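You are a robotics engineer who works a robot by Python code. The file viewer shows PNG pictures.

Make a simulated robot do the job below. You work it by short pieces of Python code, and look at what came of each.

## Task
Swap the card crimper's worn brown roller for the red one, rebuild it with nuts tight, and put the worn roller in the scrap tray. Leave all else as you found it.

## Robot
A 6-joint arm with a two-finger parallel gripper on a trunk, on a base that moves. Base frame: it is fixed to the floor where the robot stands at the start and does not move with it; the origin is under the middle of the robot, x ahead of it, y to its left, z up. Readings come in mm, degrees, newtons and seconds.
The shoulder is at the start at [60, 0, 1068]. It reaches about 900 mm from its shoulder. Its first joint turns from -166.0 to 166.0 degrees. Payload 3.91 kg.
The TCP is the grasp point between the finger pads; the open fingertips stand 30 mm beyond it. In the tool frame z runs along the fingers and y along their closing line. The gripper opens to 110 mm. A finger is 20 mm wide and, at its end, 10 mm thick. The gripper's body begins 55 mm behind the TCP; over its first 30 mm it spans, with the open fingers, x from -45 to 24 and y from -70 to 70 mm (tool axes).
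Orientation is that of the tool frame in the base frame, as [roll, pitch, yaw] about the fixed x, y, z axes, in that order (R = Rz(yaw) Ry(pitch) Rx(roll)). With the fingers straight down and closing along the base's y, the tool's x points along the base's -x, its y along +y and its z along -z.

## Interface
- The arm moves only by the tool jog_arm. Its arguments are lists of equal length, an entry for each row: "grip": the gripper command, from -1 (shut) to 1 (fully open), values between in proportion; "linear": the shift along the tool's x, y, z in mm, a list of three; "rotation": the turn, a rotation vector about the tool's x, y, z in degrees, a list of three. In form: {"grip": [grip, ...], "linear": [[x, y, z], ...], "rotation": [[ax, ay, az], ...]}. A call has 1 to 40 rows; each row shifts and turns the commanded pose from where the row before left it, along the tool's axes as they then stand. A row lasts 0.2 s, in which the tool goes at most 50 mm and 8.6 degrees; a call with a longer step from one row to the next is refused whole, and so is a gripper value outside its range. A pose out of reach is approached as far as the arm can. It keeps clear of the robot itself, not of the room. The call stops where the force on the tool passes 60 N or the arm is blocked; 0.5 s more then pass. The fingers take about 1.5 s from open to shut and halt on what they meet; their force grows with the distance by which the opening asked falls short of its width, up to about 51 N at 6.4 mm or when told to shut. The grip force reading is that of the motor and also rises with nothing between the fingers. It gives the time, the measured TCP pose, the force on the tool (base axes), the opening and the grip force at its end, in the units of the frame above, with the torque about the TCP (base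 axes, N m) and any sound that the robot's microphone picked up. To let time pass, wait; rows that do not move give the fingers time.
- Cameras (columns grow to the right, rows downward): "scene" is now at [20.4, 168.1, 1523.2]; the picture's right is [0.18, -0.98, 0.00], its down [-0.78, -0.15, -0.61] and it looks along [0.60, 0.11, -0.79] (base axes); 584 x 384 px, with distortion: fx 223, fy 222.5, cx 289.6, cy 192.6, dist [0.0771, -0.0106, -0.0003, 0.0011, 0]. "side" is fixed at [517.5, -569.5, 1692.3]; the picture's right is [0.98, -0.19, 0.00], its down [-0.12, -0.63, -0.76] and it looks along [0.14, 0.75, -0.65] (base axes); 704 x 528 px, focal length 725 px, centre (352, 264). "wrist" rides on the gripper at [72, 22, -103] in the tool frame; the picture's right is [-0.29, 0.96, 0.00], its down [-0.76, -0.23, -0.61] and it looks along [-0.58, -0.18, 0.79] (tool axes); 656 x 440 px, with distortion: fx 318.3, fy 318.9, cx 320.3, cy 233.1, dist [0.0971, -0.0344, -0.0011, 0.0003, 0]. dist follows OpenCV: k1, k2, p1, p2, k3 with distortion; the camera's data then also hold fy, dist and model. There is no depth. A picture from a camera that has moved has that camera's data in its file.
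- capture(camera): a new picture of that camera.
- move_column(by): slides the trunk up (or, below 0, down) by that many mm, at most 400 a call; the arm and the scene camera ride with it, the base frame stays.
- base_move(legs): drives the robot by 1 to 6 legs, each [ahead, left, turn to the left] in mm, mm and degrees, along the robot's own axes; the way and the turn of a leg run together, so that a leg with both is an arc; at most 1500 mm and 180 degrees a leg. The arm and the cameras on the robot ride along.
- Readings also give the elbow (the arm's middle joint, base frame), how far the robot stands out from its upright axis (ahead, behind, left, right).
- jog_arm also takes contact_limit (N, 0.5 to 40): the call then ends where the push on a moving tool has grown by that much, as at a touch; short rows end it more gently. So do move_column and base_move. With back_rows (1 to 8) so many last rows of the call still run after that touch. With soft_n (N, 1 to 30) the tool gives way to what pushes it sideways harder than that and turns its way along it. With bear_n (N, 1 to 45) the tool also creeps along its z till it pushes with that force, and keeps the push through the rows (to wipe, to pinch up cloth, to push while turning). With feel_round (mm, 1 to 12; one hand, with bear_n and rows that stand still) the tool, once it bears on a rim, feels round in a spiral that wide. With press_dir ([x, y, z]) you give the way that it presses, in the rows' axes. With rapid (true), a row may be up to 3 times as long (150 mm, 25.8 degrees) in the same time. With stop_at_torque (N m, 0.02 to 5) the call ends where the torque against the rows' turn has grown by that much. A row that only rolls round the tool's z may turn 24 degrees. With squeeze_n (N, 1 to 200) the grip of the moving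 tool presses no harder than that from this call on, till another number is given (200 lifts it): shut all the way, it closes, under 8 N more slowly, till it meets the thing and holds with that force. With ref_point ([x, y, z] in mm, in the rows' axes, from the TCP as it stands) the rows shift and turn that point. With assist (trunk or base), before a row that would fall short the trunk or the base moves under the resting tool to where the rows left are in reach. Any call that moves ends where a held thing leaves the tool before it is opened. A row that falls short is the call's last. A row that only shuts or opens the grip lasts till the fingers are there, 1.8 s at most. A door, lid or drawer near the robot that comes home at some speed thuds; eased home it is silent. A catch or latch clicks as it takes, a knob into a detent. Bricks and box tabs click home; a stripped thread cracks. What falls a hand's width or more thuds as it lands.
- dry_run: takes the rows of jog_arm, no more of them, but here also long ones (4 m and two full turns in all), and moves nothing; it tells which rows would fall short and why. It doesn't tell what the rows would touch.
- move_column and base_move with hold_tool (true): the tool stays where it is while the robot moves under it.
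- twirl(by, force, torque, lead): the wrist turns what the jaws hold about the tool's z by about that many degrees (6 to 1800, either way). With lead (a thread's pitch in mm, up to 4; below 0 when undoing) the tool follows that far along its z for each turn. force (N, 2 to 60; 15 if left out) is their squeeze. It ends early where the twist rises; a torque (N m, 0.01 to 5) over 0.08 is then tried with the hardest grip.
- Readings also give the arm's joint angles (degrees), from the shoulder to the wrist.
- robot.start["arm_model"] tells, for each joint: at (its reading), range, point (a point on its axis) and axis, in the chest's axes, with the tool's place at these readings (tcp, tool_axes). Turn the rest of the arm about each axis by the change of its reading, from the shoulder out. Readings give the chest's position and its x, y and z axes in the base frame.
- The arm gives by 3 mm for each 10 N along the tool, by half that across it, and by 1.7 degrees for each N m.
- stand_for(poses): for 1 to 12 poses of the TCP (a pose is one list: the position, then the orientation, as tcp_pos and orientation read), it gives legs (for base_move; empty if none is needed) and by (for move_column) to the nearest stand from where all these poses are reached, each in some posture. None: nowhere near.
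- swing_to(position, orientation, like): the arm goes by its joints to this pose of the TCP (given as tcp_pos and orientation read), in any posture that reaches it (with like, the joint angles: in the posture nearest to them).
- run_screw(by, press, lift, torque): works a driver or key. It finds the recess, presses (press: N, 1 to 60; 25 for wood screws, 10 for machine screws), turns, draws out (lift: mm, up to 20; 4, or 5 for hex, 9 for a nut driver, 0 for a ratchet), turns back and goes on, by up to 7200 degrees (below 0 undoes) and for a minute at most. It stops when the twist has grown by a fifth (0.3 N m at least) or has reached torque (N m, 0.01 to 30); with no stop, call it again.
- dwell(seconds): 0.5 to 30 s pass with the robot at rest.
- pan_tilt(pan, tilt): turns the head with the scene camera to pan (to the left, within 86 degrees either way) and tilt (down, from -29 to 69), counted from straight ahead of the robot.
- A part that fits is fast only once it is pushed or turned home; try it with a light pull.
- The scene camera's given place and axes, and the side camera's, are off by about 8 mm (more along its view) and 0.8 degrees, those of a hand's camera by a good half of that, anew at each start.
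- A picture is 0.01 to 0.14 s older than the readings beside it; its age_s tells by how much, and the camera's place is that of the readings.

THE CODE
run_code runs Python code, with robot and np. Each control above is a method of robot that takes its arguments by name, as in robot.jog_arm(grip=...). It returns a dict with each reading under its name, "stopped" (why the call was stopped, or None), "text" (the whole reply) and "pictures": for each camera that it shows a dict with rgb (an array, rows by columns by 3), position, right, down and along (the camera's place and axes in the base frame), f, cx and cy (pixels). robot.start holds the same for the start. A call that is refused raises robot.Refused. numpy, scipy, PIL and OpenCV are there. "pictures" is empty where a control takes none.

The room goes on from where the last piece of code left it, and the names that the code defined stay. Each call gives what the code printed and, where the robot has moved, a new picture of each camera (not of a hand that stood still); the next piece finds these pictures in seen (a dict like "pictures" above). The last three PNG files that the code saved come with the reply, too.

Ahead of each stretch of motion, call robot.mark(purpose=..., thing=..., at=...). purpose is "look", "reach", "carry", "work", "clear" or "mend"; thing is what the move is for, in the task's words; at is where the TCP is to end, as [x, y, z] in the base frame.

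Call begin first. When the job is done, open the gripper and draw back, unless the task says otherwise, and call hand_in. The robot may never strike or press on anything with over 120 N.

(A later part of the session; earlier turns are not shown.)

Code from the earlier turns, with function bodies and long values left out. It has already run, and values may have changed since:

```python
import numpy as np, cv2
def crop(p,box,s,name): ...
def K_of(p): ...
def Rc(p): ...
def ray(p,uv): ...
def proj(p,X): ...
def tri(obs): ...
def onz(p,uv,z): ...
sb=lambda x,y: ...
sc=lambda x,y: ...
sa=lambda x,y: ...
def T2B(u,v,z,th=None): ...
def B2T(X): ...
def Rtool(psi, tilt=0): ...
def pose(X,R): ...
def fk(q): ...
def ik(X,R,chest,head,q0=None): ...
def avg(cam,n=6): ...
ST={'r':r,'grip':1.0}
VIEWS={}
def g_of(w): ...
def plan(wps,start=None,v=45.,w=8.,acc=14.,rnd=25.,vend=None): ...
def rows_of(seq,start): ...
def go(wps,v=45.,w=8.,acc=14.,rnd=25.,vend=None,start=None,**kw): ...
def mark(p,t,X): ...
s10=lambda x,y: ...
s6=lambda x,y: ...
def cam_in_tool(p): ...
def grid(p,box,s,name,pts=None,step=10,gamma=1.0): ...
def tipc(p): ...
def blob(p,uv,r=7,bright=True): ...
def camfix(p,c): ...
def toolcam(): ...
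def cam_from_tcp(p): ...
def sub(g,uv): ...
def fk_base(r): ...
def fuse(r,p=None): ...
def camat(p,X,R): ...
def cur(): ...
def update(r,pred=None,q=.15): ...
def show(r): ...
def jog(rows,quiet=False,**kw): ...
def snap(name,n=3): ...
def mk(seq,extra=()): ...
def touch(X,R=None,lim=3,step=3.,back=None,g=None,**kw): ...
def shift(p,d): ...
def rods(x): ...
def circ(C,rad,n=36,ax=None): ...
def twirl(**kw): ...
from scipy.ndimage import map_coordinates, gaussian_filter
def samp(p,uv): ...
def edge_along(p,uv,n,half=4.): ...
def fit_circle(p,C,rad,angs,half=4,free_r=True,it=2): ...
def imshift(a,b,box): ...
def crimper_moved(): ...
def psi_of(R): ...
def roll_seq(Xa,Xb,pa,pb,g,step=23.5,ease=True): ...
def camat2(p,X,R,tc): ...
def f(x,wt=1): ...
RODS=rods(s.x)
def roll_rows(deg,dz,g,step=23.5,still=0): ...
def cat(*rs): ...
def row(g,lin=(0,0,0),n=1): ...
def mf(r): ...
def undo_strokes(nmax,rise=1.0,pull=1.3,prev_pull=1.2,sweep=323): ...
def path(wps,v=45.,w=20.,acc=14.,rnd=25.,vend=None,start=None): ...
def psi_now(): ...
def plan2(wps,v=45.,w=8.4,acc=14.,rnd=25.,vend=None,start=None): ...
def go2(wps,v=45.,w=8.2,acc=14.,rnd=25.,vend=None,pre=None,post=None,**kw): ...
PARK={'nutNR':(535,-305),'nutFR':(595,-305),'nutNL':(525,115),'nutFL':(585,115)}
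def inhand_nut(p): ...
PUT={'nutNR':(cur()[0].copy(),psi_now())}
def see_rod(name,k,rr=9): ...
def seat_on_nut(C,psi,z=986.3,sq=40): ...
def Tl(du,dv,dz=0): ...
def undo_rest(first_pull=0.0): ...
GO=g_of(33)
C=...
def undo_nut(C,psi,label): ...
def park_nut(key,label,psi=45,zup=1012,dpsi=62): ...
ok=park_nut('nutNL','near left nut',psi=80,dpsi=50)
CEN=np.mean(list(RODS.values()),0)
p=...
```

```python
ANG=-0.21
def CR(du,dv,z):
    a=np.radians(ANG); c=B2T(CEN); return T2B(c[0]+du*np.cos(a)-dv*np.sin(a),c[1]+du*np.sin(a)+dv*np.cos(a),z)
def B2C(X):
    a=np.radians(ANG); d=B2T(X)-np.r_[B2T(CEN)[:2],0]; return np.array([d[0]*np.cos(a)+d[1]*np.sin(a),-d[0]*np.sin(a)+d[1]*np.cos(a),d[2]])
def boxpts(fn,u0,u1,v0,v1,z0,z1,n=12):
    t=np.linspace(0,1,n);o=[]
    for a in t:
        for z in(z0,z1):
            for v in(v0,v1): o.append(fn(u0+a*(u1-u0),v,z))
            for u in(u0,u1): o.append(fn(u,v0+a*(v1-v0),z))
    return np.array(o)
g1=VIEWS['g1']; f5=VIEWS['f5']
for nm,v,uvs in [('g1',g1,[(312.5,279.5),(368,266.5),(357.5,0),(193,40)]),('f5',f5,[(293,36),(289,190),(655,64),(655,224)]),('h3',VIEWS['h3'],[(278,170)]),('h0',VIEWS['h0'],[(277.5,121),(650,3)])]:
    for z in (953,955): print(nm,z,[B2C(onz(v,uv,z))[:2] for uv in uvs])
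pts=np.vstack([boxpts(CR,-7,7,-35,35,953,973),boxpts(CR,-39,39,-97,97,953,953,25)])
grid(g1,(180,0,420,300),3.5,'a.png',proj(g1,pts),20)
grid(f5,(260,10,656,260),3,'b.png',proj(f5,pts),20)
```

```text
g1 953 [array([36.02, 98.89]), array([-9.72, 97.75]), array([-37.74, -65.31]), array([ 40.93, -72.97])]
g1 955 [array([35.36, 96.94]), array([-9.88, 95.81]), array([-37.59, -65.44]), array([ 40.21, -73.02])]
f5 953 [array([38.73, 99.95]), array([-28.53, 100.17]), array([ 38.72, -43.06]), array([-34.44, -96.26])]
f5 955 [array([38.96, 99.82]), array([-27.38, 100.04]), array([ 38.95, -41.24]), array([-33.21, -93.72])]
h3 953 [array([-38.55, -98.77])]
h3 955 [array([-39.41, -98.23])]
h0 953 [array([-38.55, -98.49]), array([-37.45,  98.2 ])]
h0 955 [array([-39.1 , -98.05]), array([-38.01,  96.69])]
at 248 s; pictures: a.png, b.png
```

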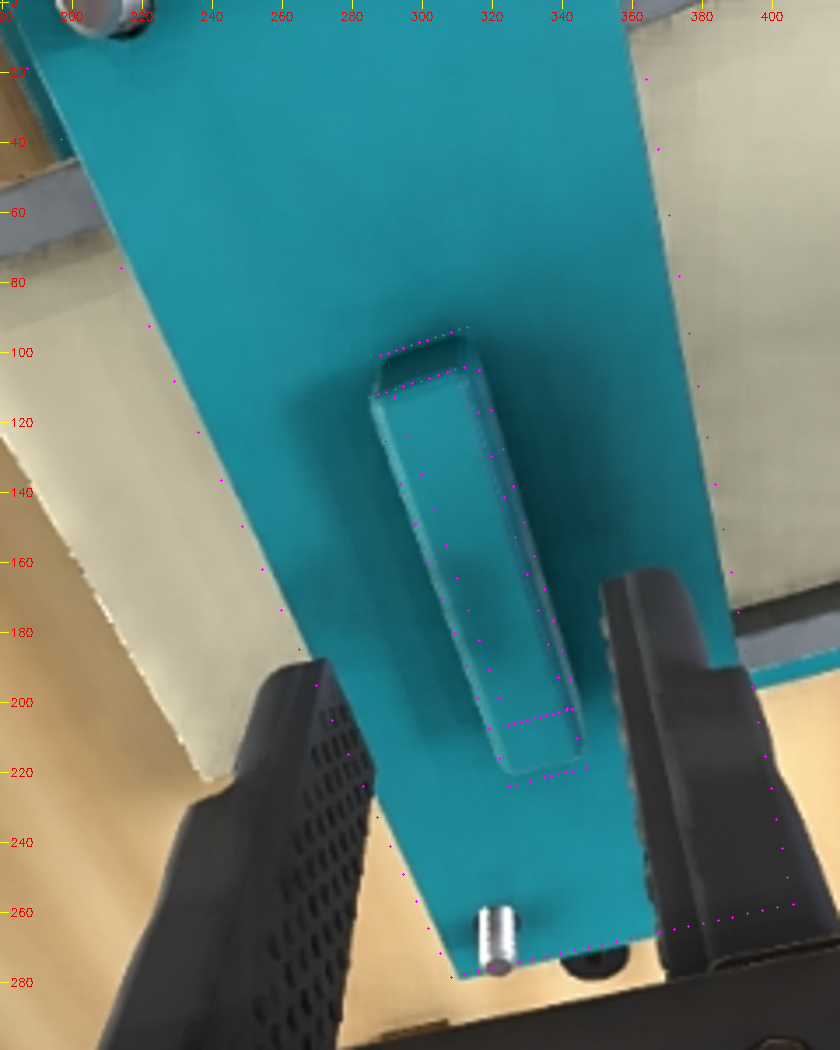

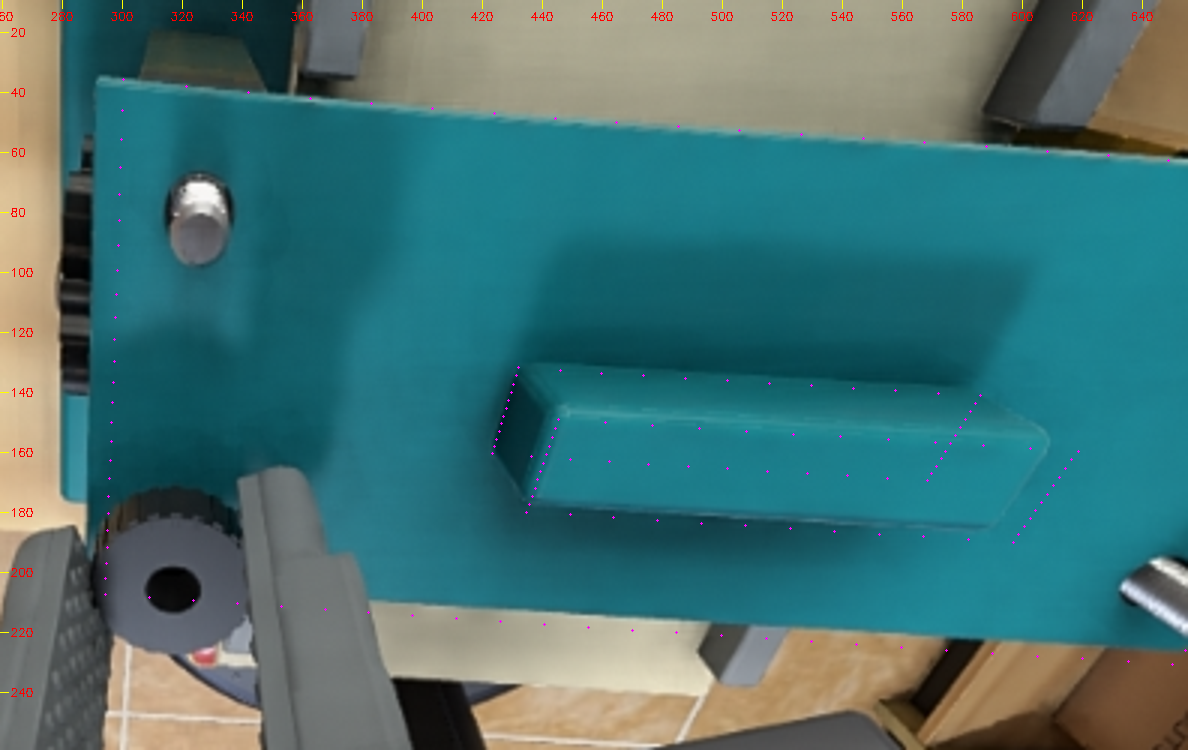

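```python
PSI=122+ANG
X=np.r_[CEN[:2],986.]; mark('reach','top plate',X)
seq=plan2([(X,PSI,None)],v=18,acc=8)
r=jog(cat(mk(seq),row(-1.),row(-1.,n=2)),squeeze_n=30)
p=snap('plate_grip'); GRIP={'plate':(cur()[0].copy(),psi_now())}
grid(p,(150,0,450,330),3,'a.png',None,20)
if not r['stopped'] and 11<r['width']<17:
    mark('carry','top plate',T2B(735,-95,866))
    d=mf(r)*.15
    r=jog(cat(row(-1.,Tl(d[0],d[1],2)),row(-1.,(0,0,-4),n=5)),contact_limit=12)
    p=snap('plate_up'); grid(p,(150,0,450,330),3,'b.png',None,20)
```

```text
t 250.4 stop None | T [559.03 -96.11 985.14] inn [-0.37 -0.98 -1.65] psi 121.8 lean [ 0.04 -0.01] F [ 4.08 -1.02  0.4 ] M [-0.03, -0.01, 0.02] w 15.7 gf 31.1
    ['mean force: [4.16, 1.19, 0.98]']
t 252.0 stop None | T [ 558.68  -96.26 1007.14] inn [-2.42  0.05 -0.  ] psi 121.8 lean [-0.02 -0.01] F [ 0.51 -0.32 -3.1 ] M [0.02, -0.01, 0.01] w 15.7 gf 31.3
at 252 s; pictures: scene, wrist, side, a.png, b.png
```

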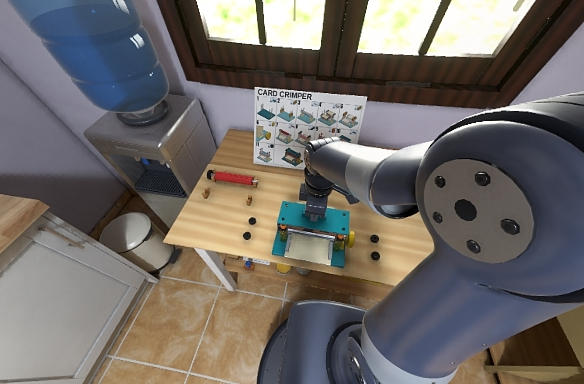

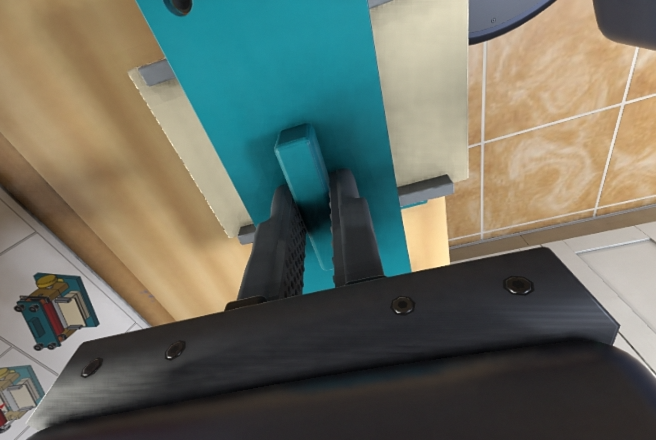

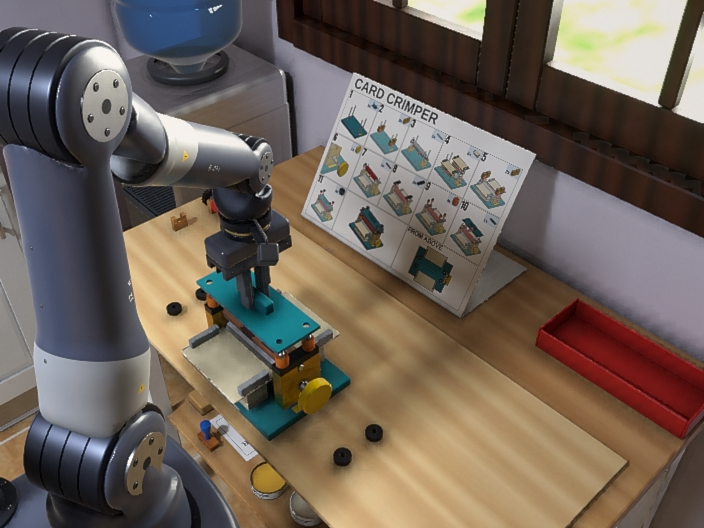

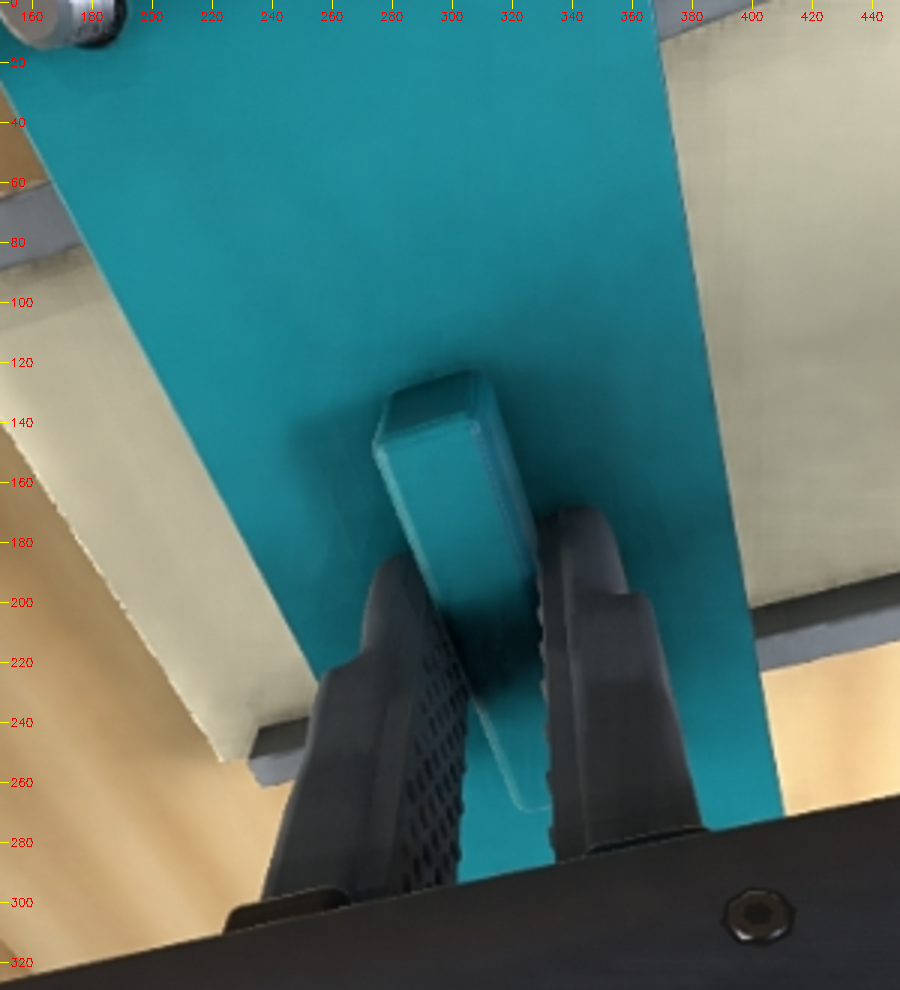

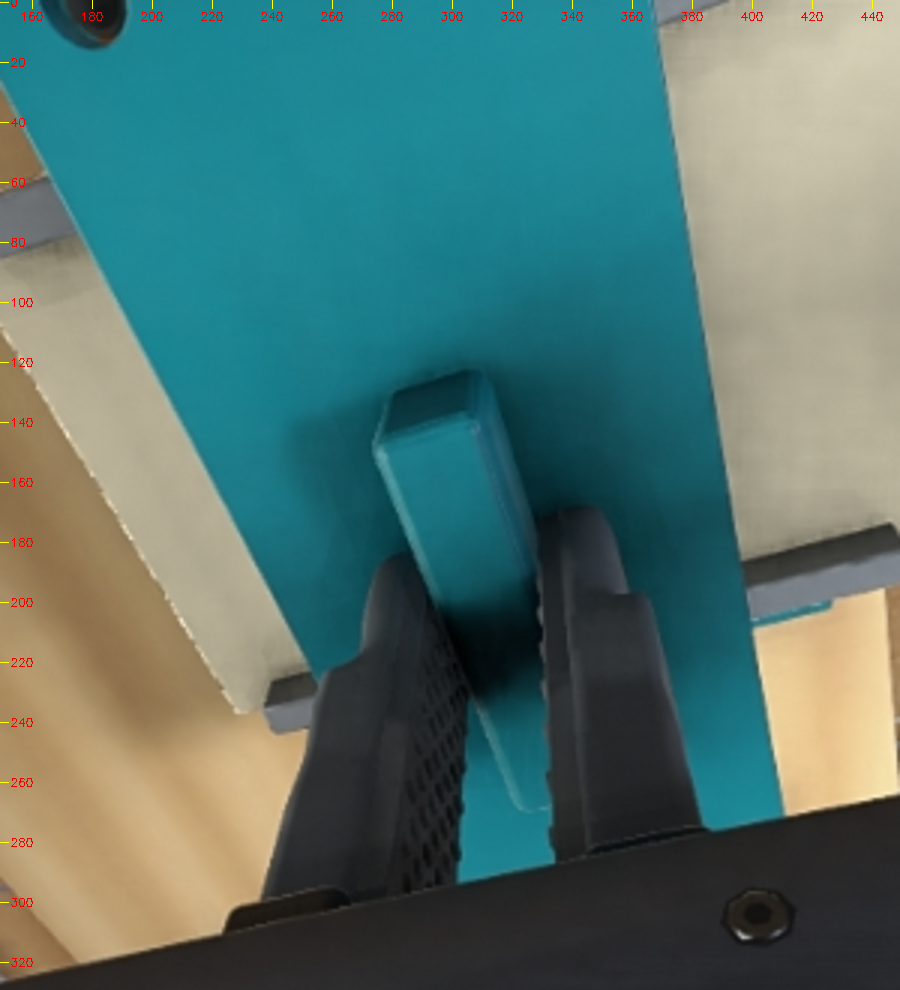

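```python
X0=cur()[0]
r=go2([(X0+[0,0,16],None,None),(T2B(745,-95,1015),None,None),(T2B(745,-95,876),None,None)],rnd=40,acc=12)
r=touch(T2B(745,-95,858),lim=4.5,step=2.5)
p=snap('plate_down'); crop(p,(0,0,656,440),1.6,'a.png')
```

```text
t 254.7 stop None | T [745.84 -93.69 876.62] inn [1.04 1.62 0.76] psi 121.8 lean [-0.08 -0.02] F [-0.45  0.04 -2.4 ] M [0.02, 0.0, 0.0] w 15.7 gf 31.1
t 256.6 stop stopped in row 7: the force on the tool changed by as much as was asked; the commanded pose now lies on the row's line, as far along as the tool got | T [743.25 -95.22 867.16] inn None psi 121.8 lean [-0.07 -0.04] F [ 0.16  0.25 -3.6 ] M [-0.03, 0.0, -0.01] w 15.7 gf 31.2
    ["stopped in row 7: the force on the tool changed by as much as was asked; the commanded pose now lies on the row's line, as far along as the tool got"]
at 257 s; pictures: scene, wrist, side, a.png
```

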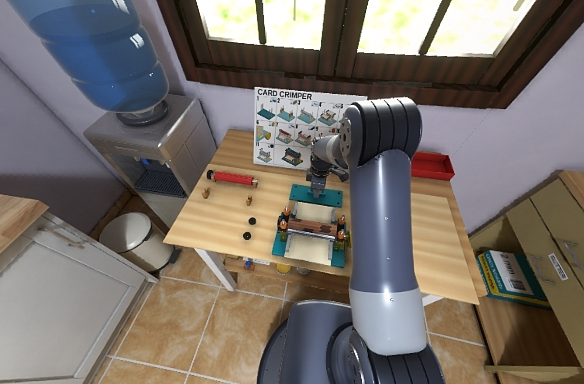

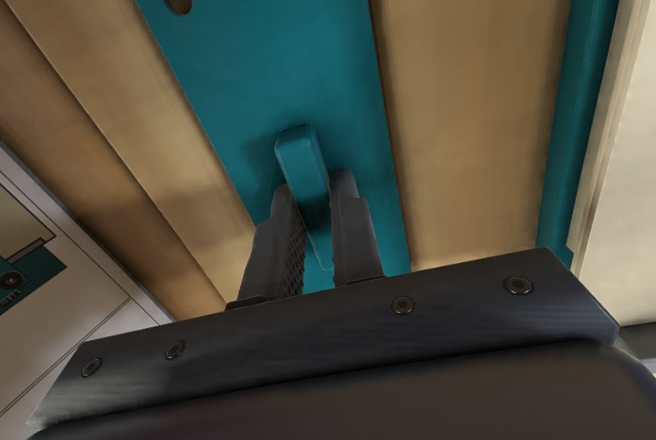

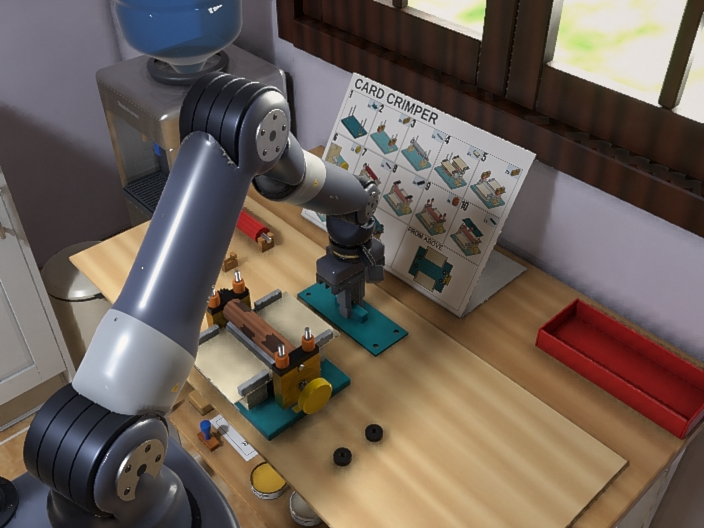

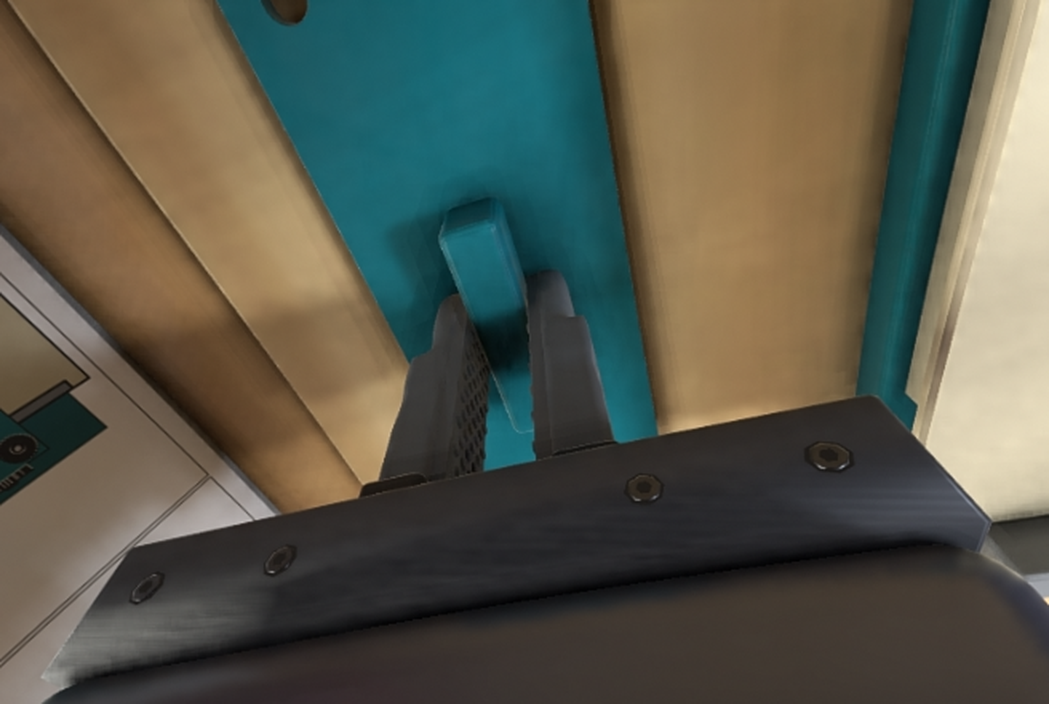

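```python
r=jog(cat(row(-1.,(0,0,1.8)),row(-1.,n=2)))
PUT['plate']=(cur()[0].copy(),psi_now())
X0=cur()[0]; mark('clear','top plate',X0+[0,0,40])
r=jog(row(g_of(32)),quiet=True); p=snap('put_plate')
d=avg('side',3); crop(d,(190,260,360,400),7,'a.png')
Xn=np.r_[RODS['FR'][:2],1010.]; mark('reach','far right spacer',Xn-[0,0,45])
r=go2([(X0+[0,0,50],None,None),(T2B(725,-110,1025),85,None),(Xn+[0,0,12],38,None),(Xn,32,None)],rnd=35)
p=snap('s1'); grid(p,(230,90,430,290),5,'b.png',None,gamma=.7)
```

```text
t 257.2 stop None | T [743.27 -95.15 866.26] inn [0.06 0.14 1.69] psi 121.8 lean [-0.06 -0.05] F [-0.32 -1.45  3.4 ] M [0.01, -0.04, -0.02] w 15.7 gf 31.1
    ['mean force: [0.28, -1.26, 3.79]']
t 262.2 stop None | T [ 583.29 -182.17 1007.29] inn [ 0.33 -1.52 -2.71] psi 32.1 lean [ 0.22 -0.02] F [-0.83 -0.19  0.3 ] M [0.05, -0.02, 0.01] w 31.4 gf 0.0
at 262 s; pictures: scene, wrist, side, a.png, b.png
```

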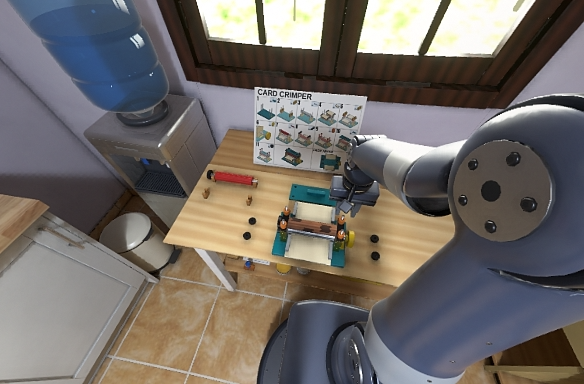

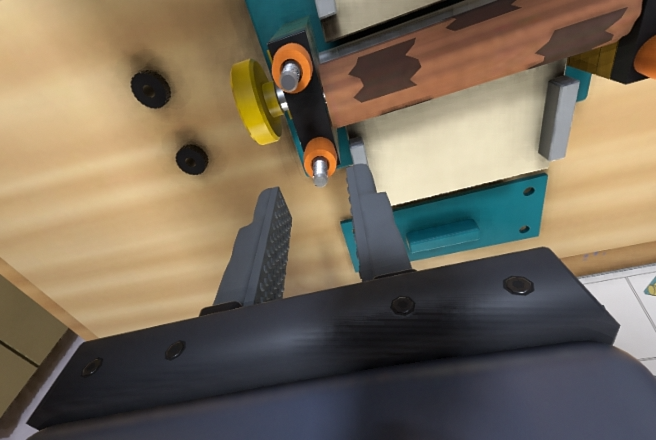

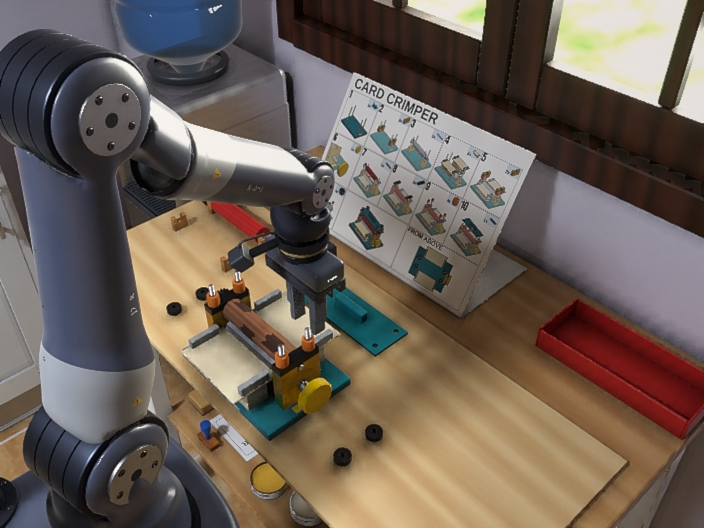

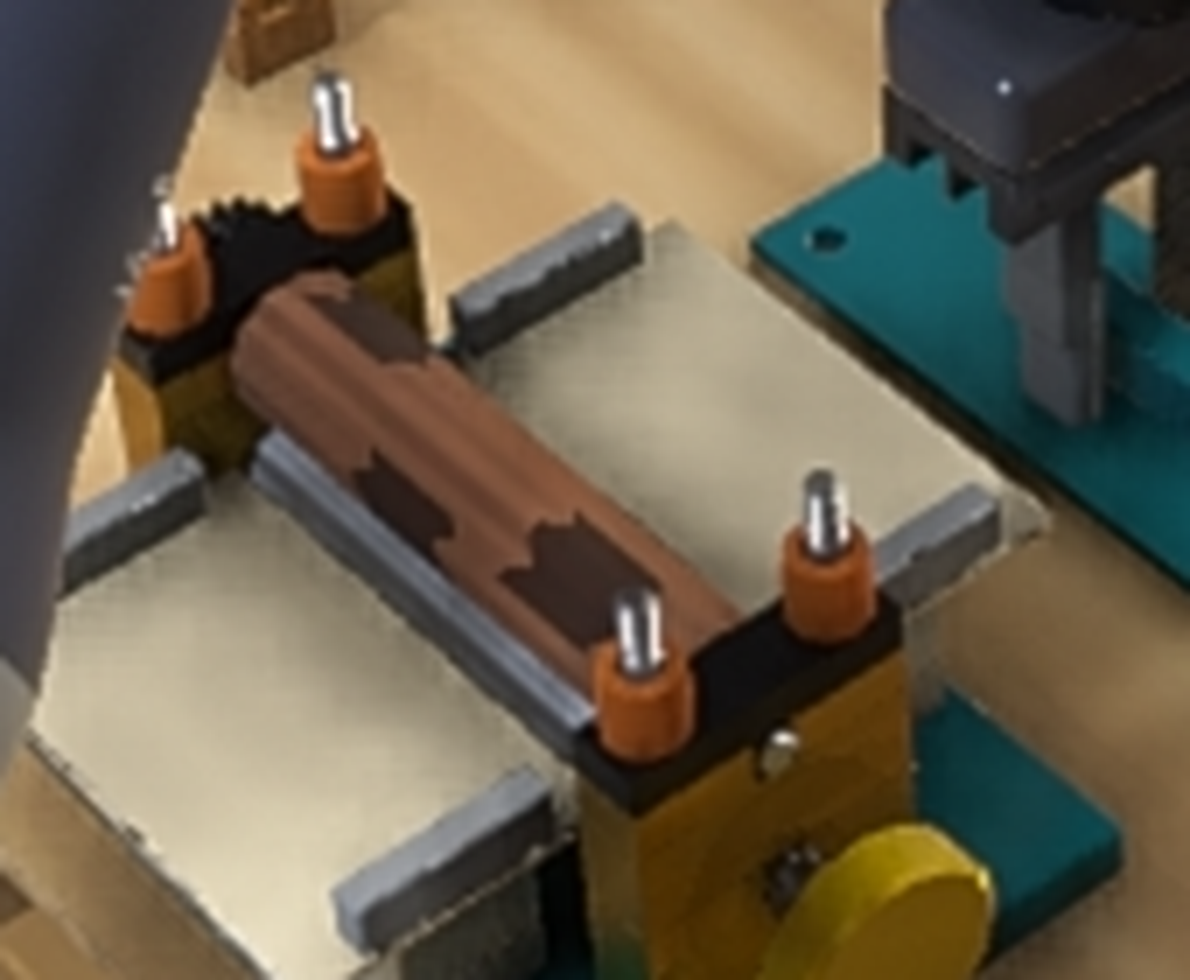

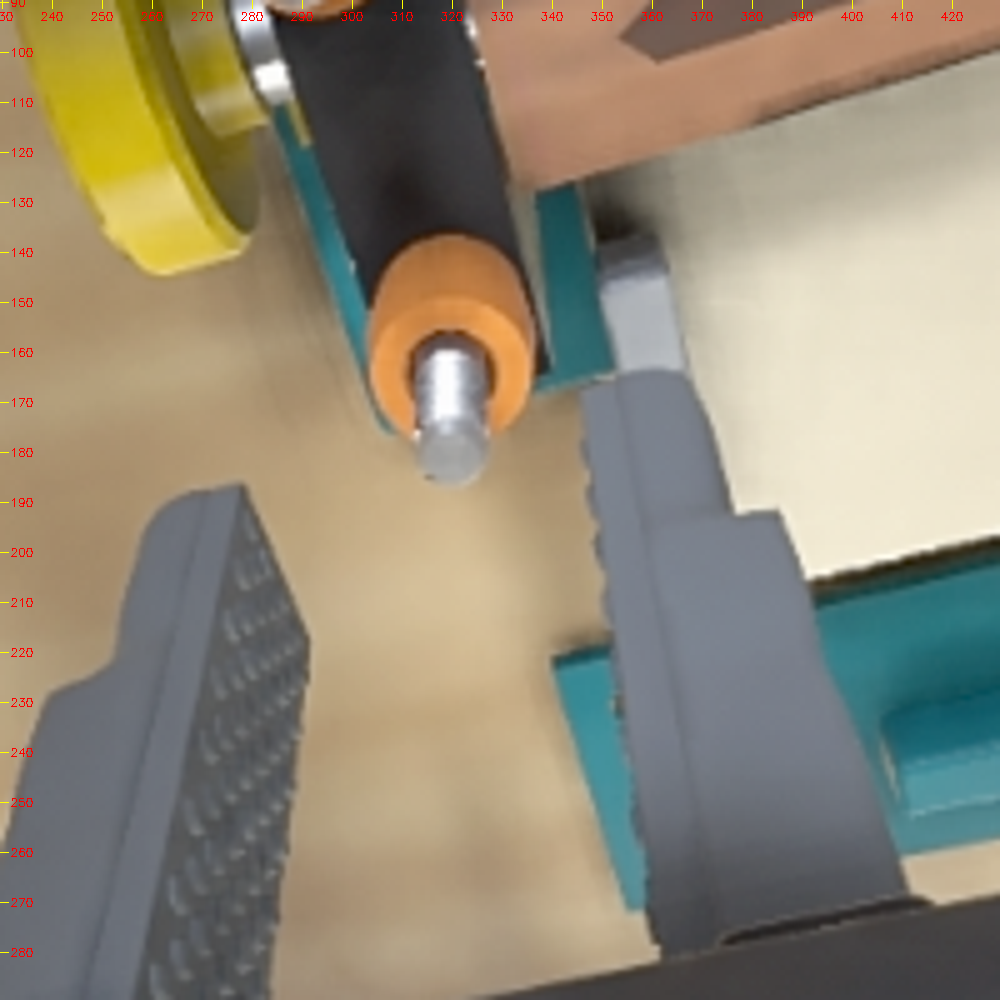

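```python
s1=VIEWS['s1']
def reg_rods(p,uvs):
    """shift the view so that rod tips fall on the model"""
    offs=[onz(p,uv,RODS[k][2])-RODS[k] for k,uv in uvs.items()]; print('rod offs',[B2T(o)[:2] for o in offs]); o=np.mean(offs,0)
    return camat(p,p['X']-o,p['R'])
grid(s1,(250,10,370,130),8,'a.png',None,gamma=.7)
s1r=reg_rods(s1,{'FR':(320.2,180.4)}); print(B2T(s1r['X']))
for z in(948,949,950):
    C,rad,e=fit_circle(s1r,[*RODS['FR'][:2],z],9,np.r_[np.arange(35,100,5),-np.arange(35,100,5)],half=3); print(z,B2C(C),rad,e)
    C,rad,e=fit_circle(s1r,[*RODS['NR'][:2],z],9,np.r_[np.arange(35,100,5),-np.arange(35,100,5)],half=3); print(z,B2C(C),rad,e)
pts=np.vstack([circ(np.r_[RODS[k][:2],z],9) for k in('FR','NR') for z in(949,931)]+[boxpts(CR,-35,35,-95,-75,931,931,20)])
grid(s1r,(250,10,370,200),6,'b.png',proj(s1r,pts),gamma=.6)
grid(s1r,(300,0,656,200),3.5,'c.png',None,20,gamma=.8)
```

```text
rod offs [array([-1.14,  0.35])]
[ 584.42 -182.53 1007.29]
948 [ 23.17 -85.03 948.  ] 8.984155141128065 0.050026203987231455
948 [-24.04 -84.95 948.  ] 9.010724377279148 0.045889346935931385
949 [ 22.67 -84.88 949.  ] 8.94868575896932 0.03234641398956484
949 [-24.2  -84.81 949.  ] 8.945871420115065 0.04391293738139446
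950 [ 22.34 -84.79 950.  ] 8.853220999797788 0.06471896264203814
950 [-24.38 -84.68 950.  ] 8.90073976692074 0.03543805487353602
at 262 s; pictures: a.png, b.png, c.png
```

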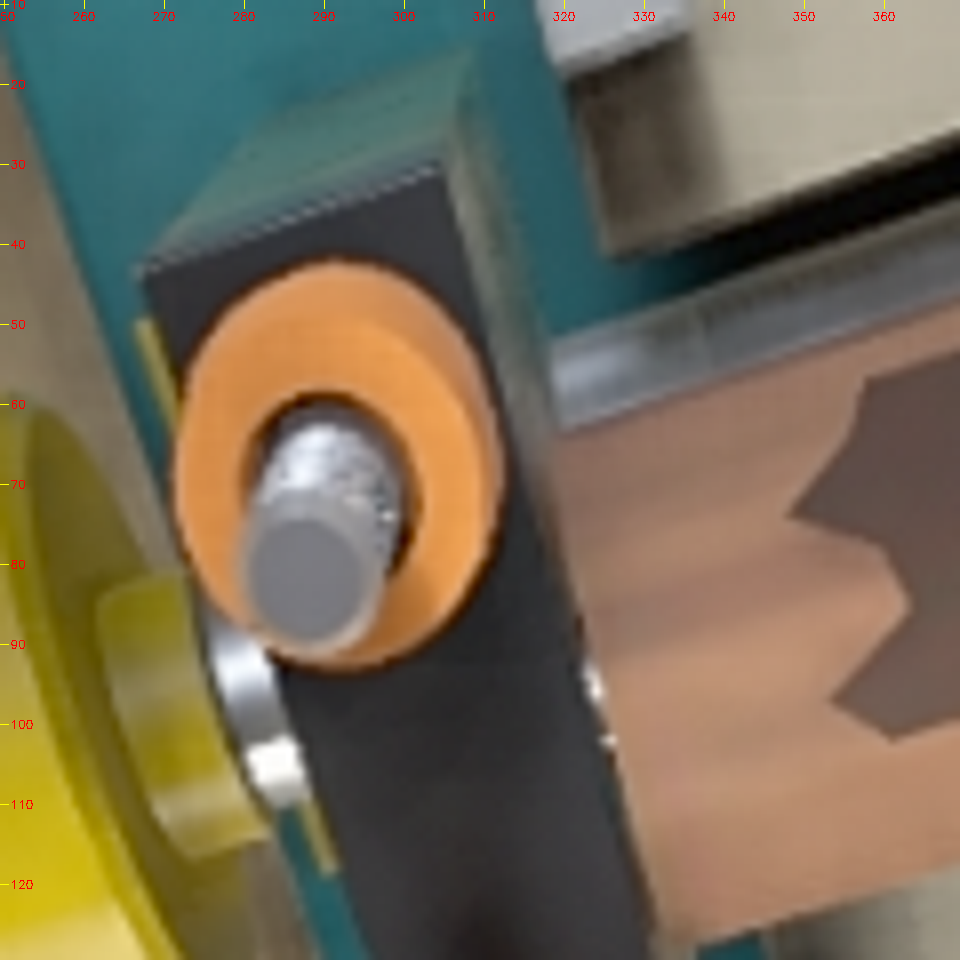

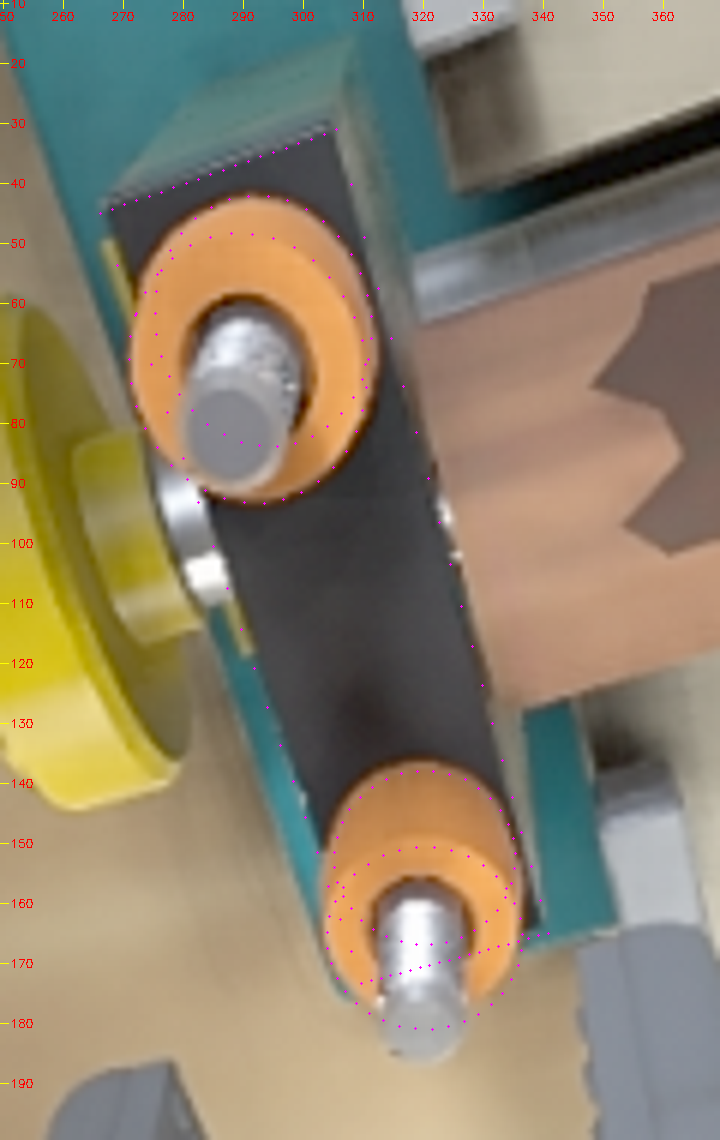

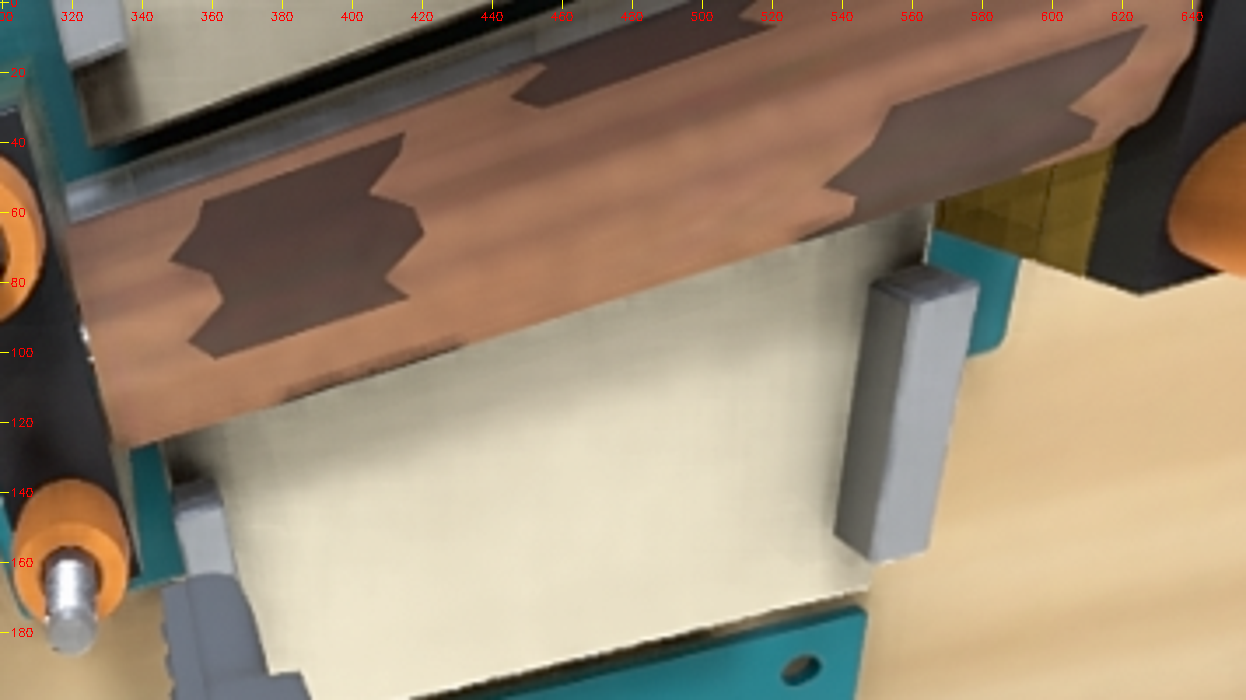

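```python
s1r=reg_rods(s1,{'FR':(320.2,181.3),'NR':(287.3,81.3)}); ST['est']=(s1r['X'],s1r['R']); print(B2T(s1r['X']))
PARK.update({'spNR':(535,-362),'spFR':(595,-362),'spNL':(525,172),'spFL':(585,172)})
ZS=965.5
def take_spacer(k,label):
    X=np.r_[RODS[k][:2],ZS]; mark('reach',label,X)
    seq=plan2([(X+[0,0,25],32,None),(X,32,None)],v=20,acc=9,rnd=10)
    r=jog(cat(mk(seq),row(-1.),row(-1.,n=2)),squeeze_n=12); snap('grip_sp'+k); GRIP['sp'+k]=(cur()[0].copy(),psi_now())
    return (not r['stopped']) and 15<r['width']<20
def park_spacer(k,label):
    X0=cur()[0]; u,v=PARK['sp'+k]; mark('carry',label,T2B(u,v,863.5)); d=T2B(*(mf(ST['r'])[:2]*.15),0)
    r=go2([(X0+d+[0,0,42],None,None),(X0+d+[0,0,58],None,None),(T2B(u,v,1015),None,None),(T2B(u,v,872),None,None)],rnd=30,acc=9,quiet=True)
    if r['stopped']: show(r); return False
    r=touch(T2B(u,v,856),lim=2.5,step=2.)
    if not r['stopped']: return False
    PUT['sp'+k]=(cur()[0].copy(),psi_now()); mark('clear',label,cur()[0]+[0,0,30]); snap('hold_sp'+k); jog(row(g_of(31)),quiet=True); snap('put_sp'+k); return True
ok=take_spacer('FR','far right spacer'); grid(VIEWS['grip_spFR'],(250,130,400,280),6,'a.png',None,gamma=.7)
if ok: ok=park_spacer('FR','far right spacer'); grid(VIEWS['put_spFR'],(250,130,400,280),6,'b.png',None,gamma=.7)
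```

```text
rod offs [array([-0.64,  0.21]), array([-0.91, -0.07])]
[ 584.06 -182.24 1007.29]
t 264.8 stop None | T [ 581.99 -180.42  966.07] inn [-1.78  0.44  1.05] psi 32.0 lean [-0.03 -0.1 ] F [-0.15 -5.33  0.2 ] M [-0.12, -0.1, 0.01] w 18.9 gf 10.5
    ['mean force: [3.25, -4.24, -0.13]']
t 269.3 stop stopped in row 5: the force on the tool changed by as much as was asked; the commanded pose now lies on the row's line, as far along as the tool got | T [ 595.65 -361.79  865.36] inn None psi 32.1 lean [-0.05  0.05] F [ 0.22 -0.02  1.1 ] M [0.02, -0.03, -0.03] w 18.9 gf 10.7
    ["stopped in row 5: the force on the tool changed by as much as was asked; the commanded pose now lies on the row's line, as far along as the tool got"]
at 270 s; pictures: scene, wrist, side, a.png, b.png
```

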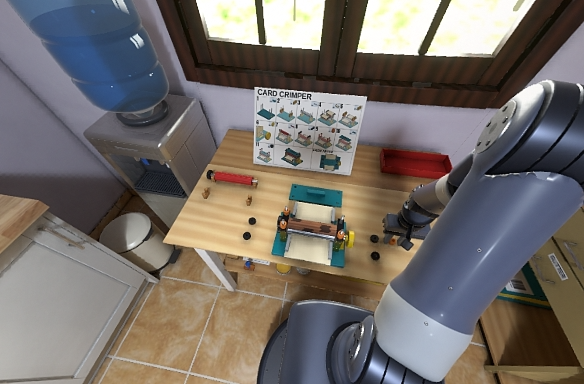

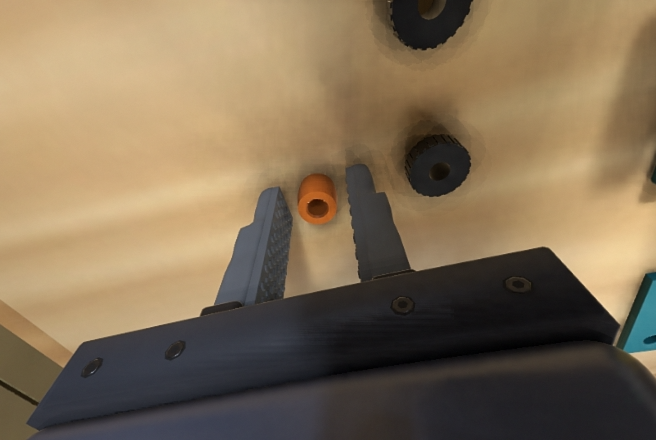

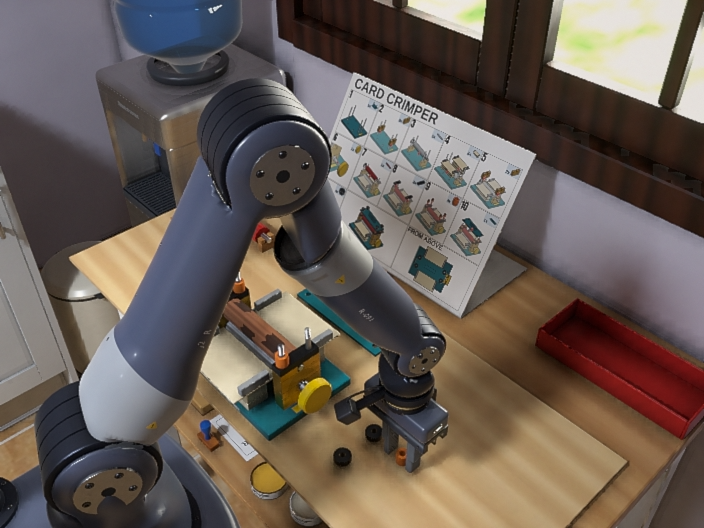

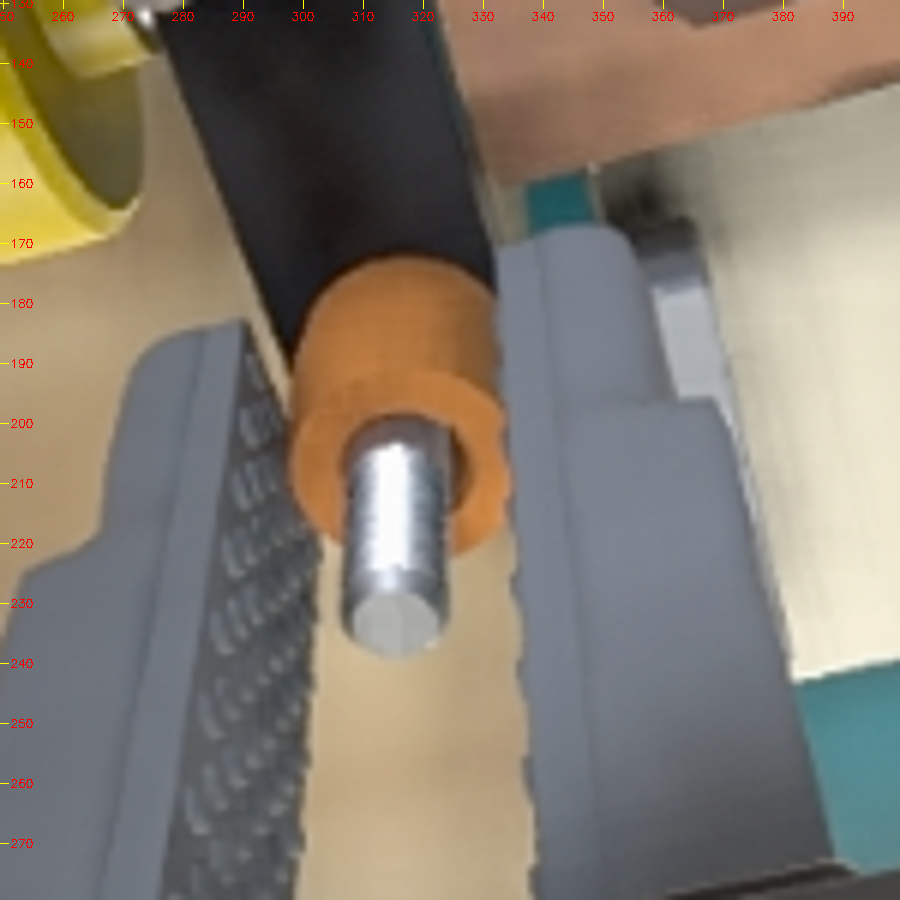

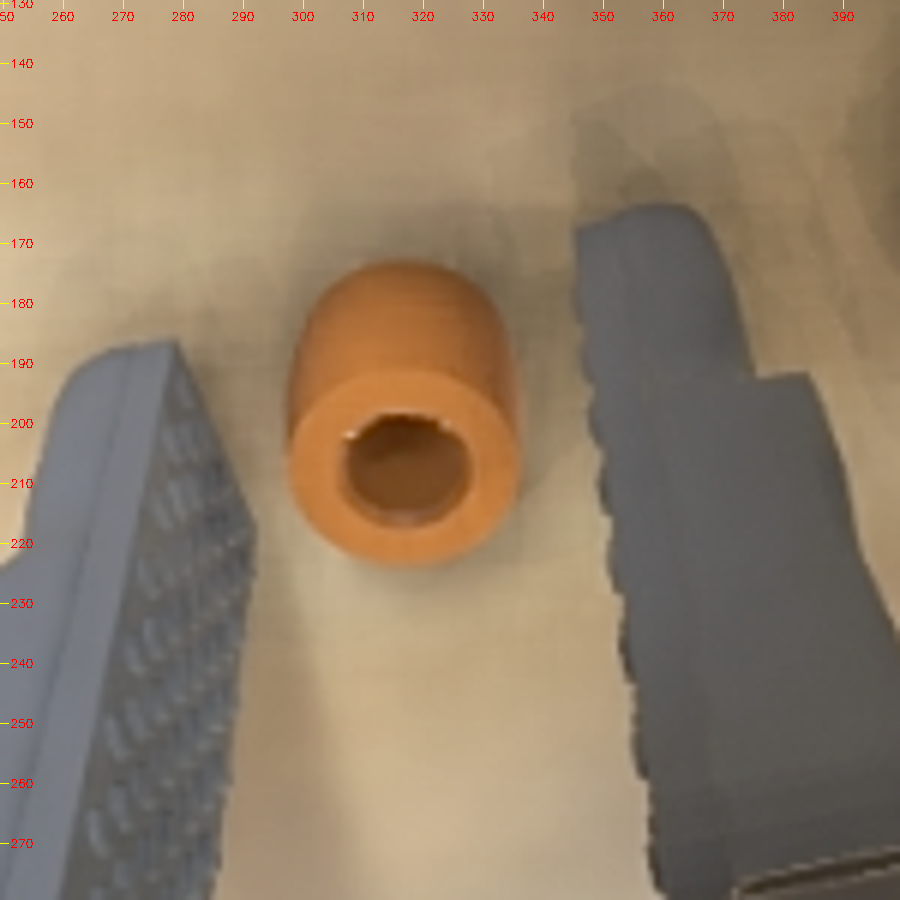

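```python
def orange_mask(p):
    a=p['rgb'].astype(float); hsv=cv2.cvtColor(p['rgb'],cv2.COLOR_RGB2HSV).astype(float)
    return (hsv[:,:,0]>5)&(hsv[:,:,0]<18)&(hsv[:,:,1]>175)&(hsv[:,:,2]>50)
def find_spacer(p,C0,ztop,search=4.):
    """coarse search on the orange ring, then edge fit"""
    m=gaussian_filter(orange_mask(p).astype(float),.7); best=None
    C0=np.r_[C0[:2],ztop]; d=C0-p['position']; a0=np.arctan2(d[1],d[0])
    an=a0+np.radians(np.r_[np.arange(40,100,10),-np.arange(40,100,10)]); E=np.c_[np.cos(an),np.sin(an),0*an]
    for du in np.arange(-search,search+.1,.5):
        for dv in np.arange(-search,search+.1,.5):
            C=C0+[du,dv,0]; ui=proj(p,C+8*E);uo=proj(p,C+10.2*E)
            sc_=map_coordinates(m,ui.T[::-1],order=1).sum()-map_coordinates(m,uo.T[::-1],order=1).sum()
            if best is None or sc_>best[0]: best=(sc_,C)
    C,rad,e=fit_circle(p,best[1],9,np.r_[np.arange(35,100,5),-np.arange(35,100,5)],half=2.5)
    return C,rad,e,best[0]
def fetch_spacer(k,label,via):
    X0=cur()[0]; Xn=np.r_[RODS[k][:2],1002.]; mark('reach',label,np.r_[Xn[:2],ZS])
    r=go2([(X0+[0,0,50],None,None),(via,None,None),(Xn+[0,0,26],32,None),(Xn,32,None)],rnd=35,vend=7)
    p=snap('hov_sp'+k); C,rad,e,sc_=find_spacer(p,RODS[k],948.5); print('spacer',B2C(C),rad,e,sc_)
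    grid(p,(250,110,400,260),5,'a.png',proj(p,circ(C,9)),gamma=.7)
    if abs(rad-9)>.6 or e>.2 or np.linalg.norm((C-RODS[k])[:2])>4: return False
    X=np.r_[C[:2],ZS]; seq=plan2([(X+[0,0,22],32,None),(X,32,None)],v=18,acc=9,rnd=10)
    r=jog(cat(mk(seq),row(-1.),row(-1.,n=2)),squeeze_n=12); snap('grip_sp'+k); GRIP['sp'+k]=(cur()[0].copy(),psi_now())
    grid(VIEWS['grip_sp'+k],(250,130,400,280),5,'b.png',None,gamma=.7)
    return (not r['stopped']) and 15<r['width']<21
ok=fetch_spacer('NR','near right spacer',T2B(585,-340,1030))
if ok: ok=park_spacer('NR','near right spacer')
```

```text
t 272.8 stop None | T [ 534.72 -179.46 1001.06] inn [-0.2   1.23 -1.13] psi 32.1 lean [-0.12 -0.02] F [-0.14 -0.03 -0.1 ] M [-0.01, 0.01, -0.03] w 31.1 gf 0.0
spacer [-25.4  -84.95 948.5 ] 9.017358451218703 0.054686540961297325 7.740250169616013
t 275.2 stop None | T [ 532.01 -180.59  967.55] inn [-1.49 -0.13  2.05] psi 31.8 lean [ 0.3  -0.04] F [0.13 1.34 0.7 ] M [0.04, 0.0, 0.05] w 18.6 gf 12.1
    ['mean force: [0.39, 0.68, 0.89]']
t 279.6 stop stopped in row 4: the force on the tool changed by as much as was asked; the commanded pose now lies on the row's line, as far along as the tool got | T [ 535.87 -362.45  866.5 ] inn None psi 31.8 lean [-0.12  0.12] F [0.15 0.61 0.7 ] M [0.04, 0.0, 0.0] w 18.6 gf 12.7
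    ["stopped in row 4: the force on the tool changed by as much as was asked; the commanded pose now lies on the row's line, as far along as the tool got"]
at 280 s; pictures: scene, wrist, side, a.png, b.png
```

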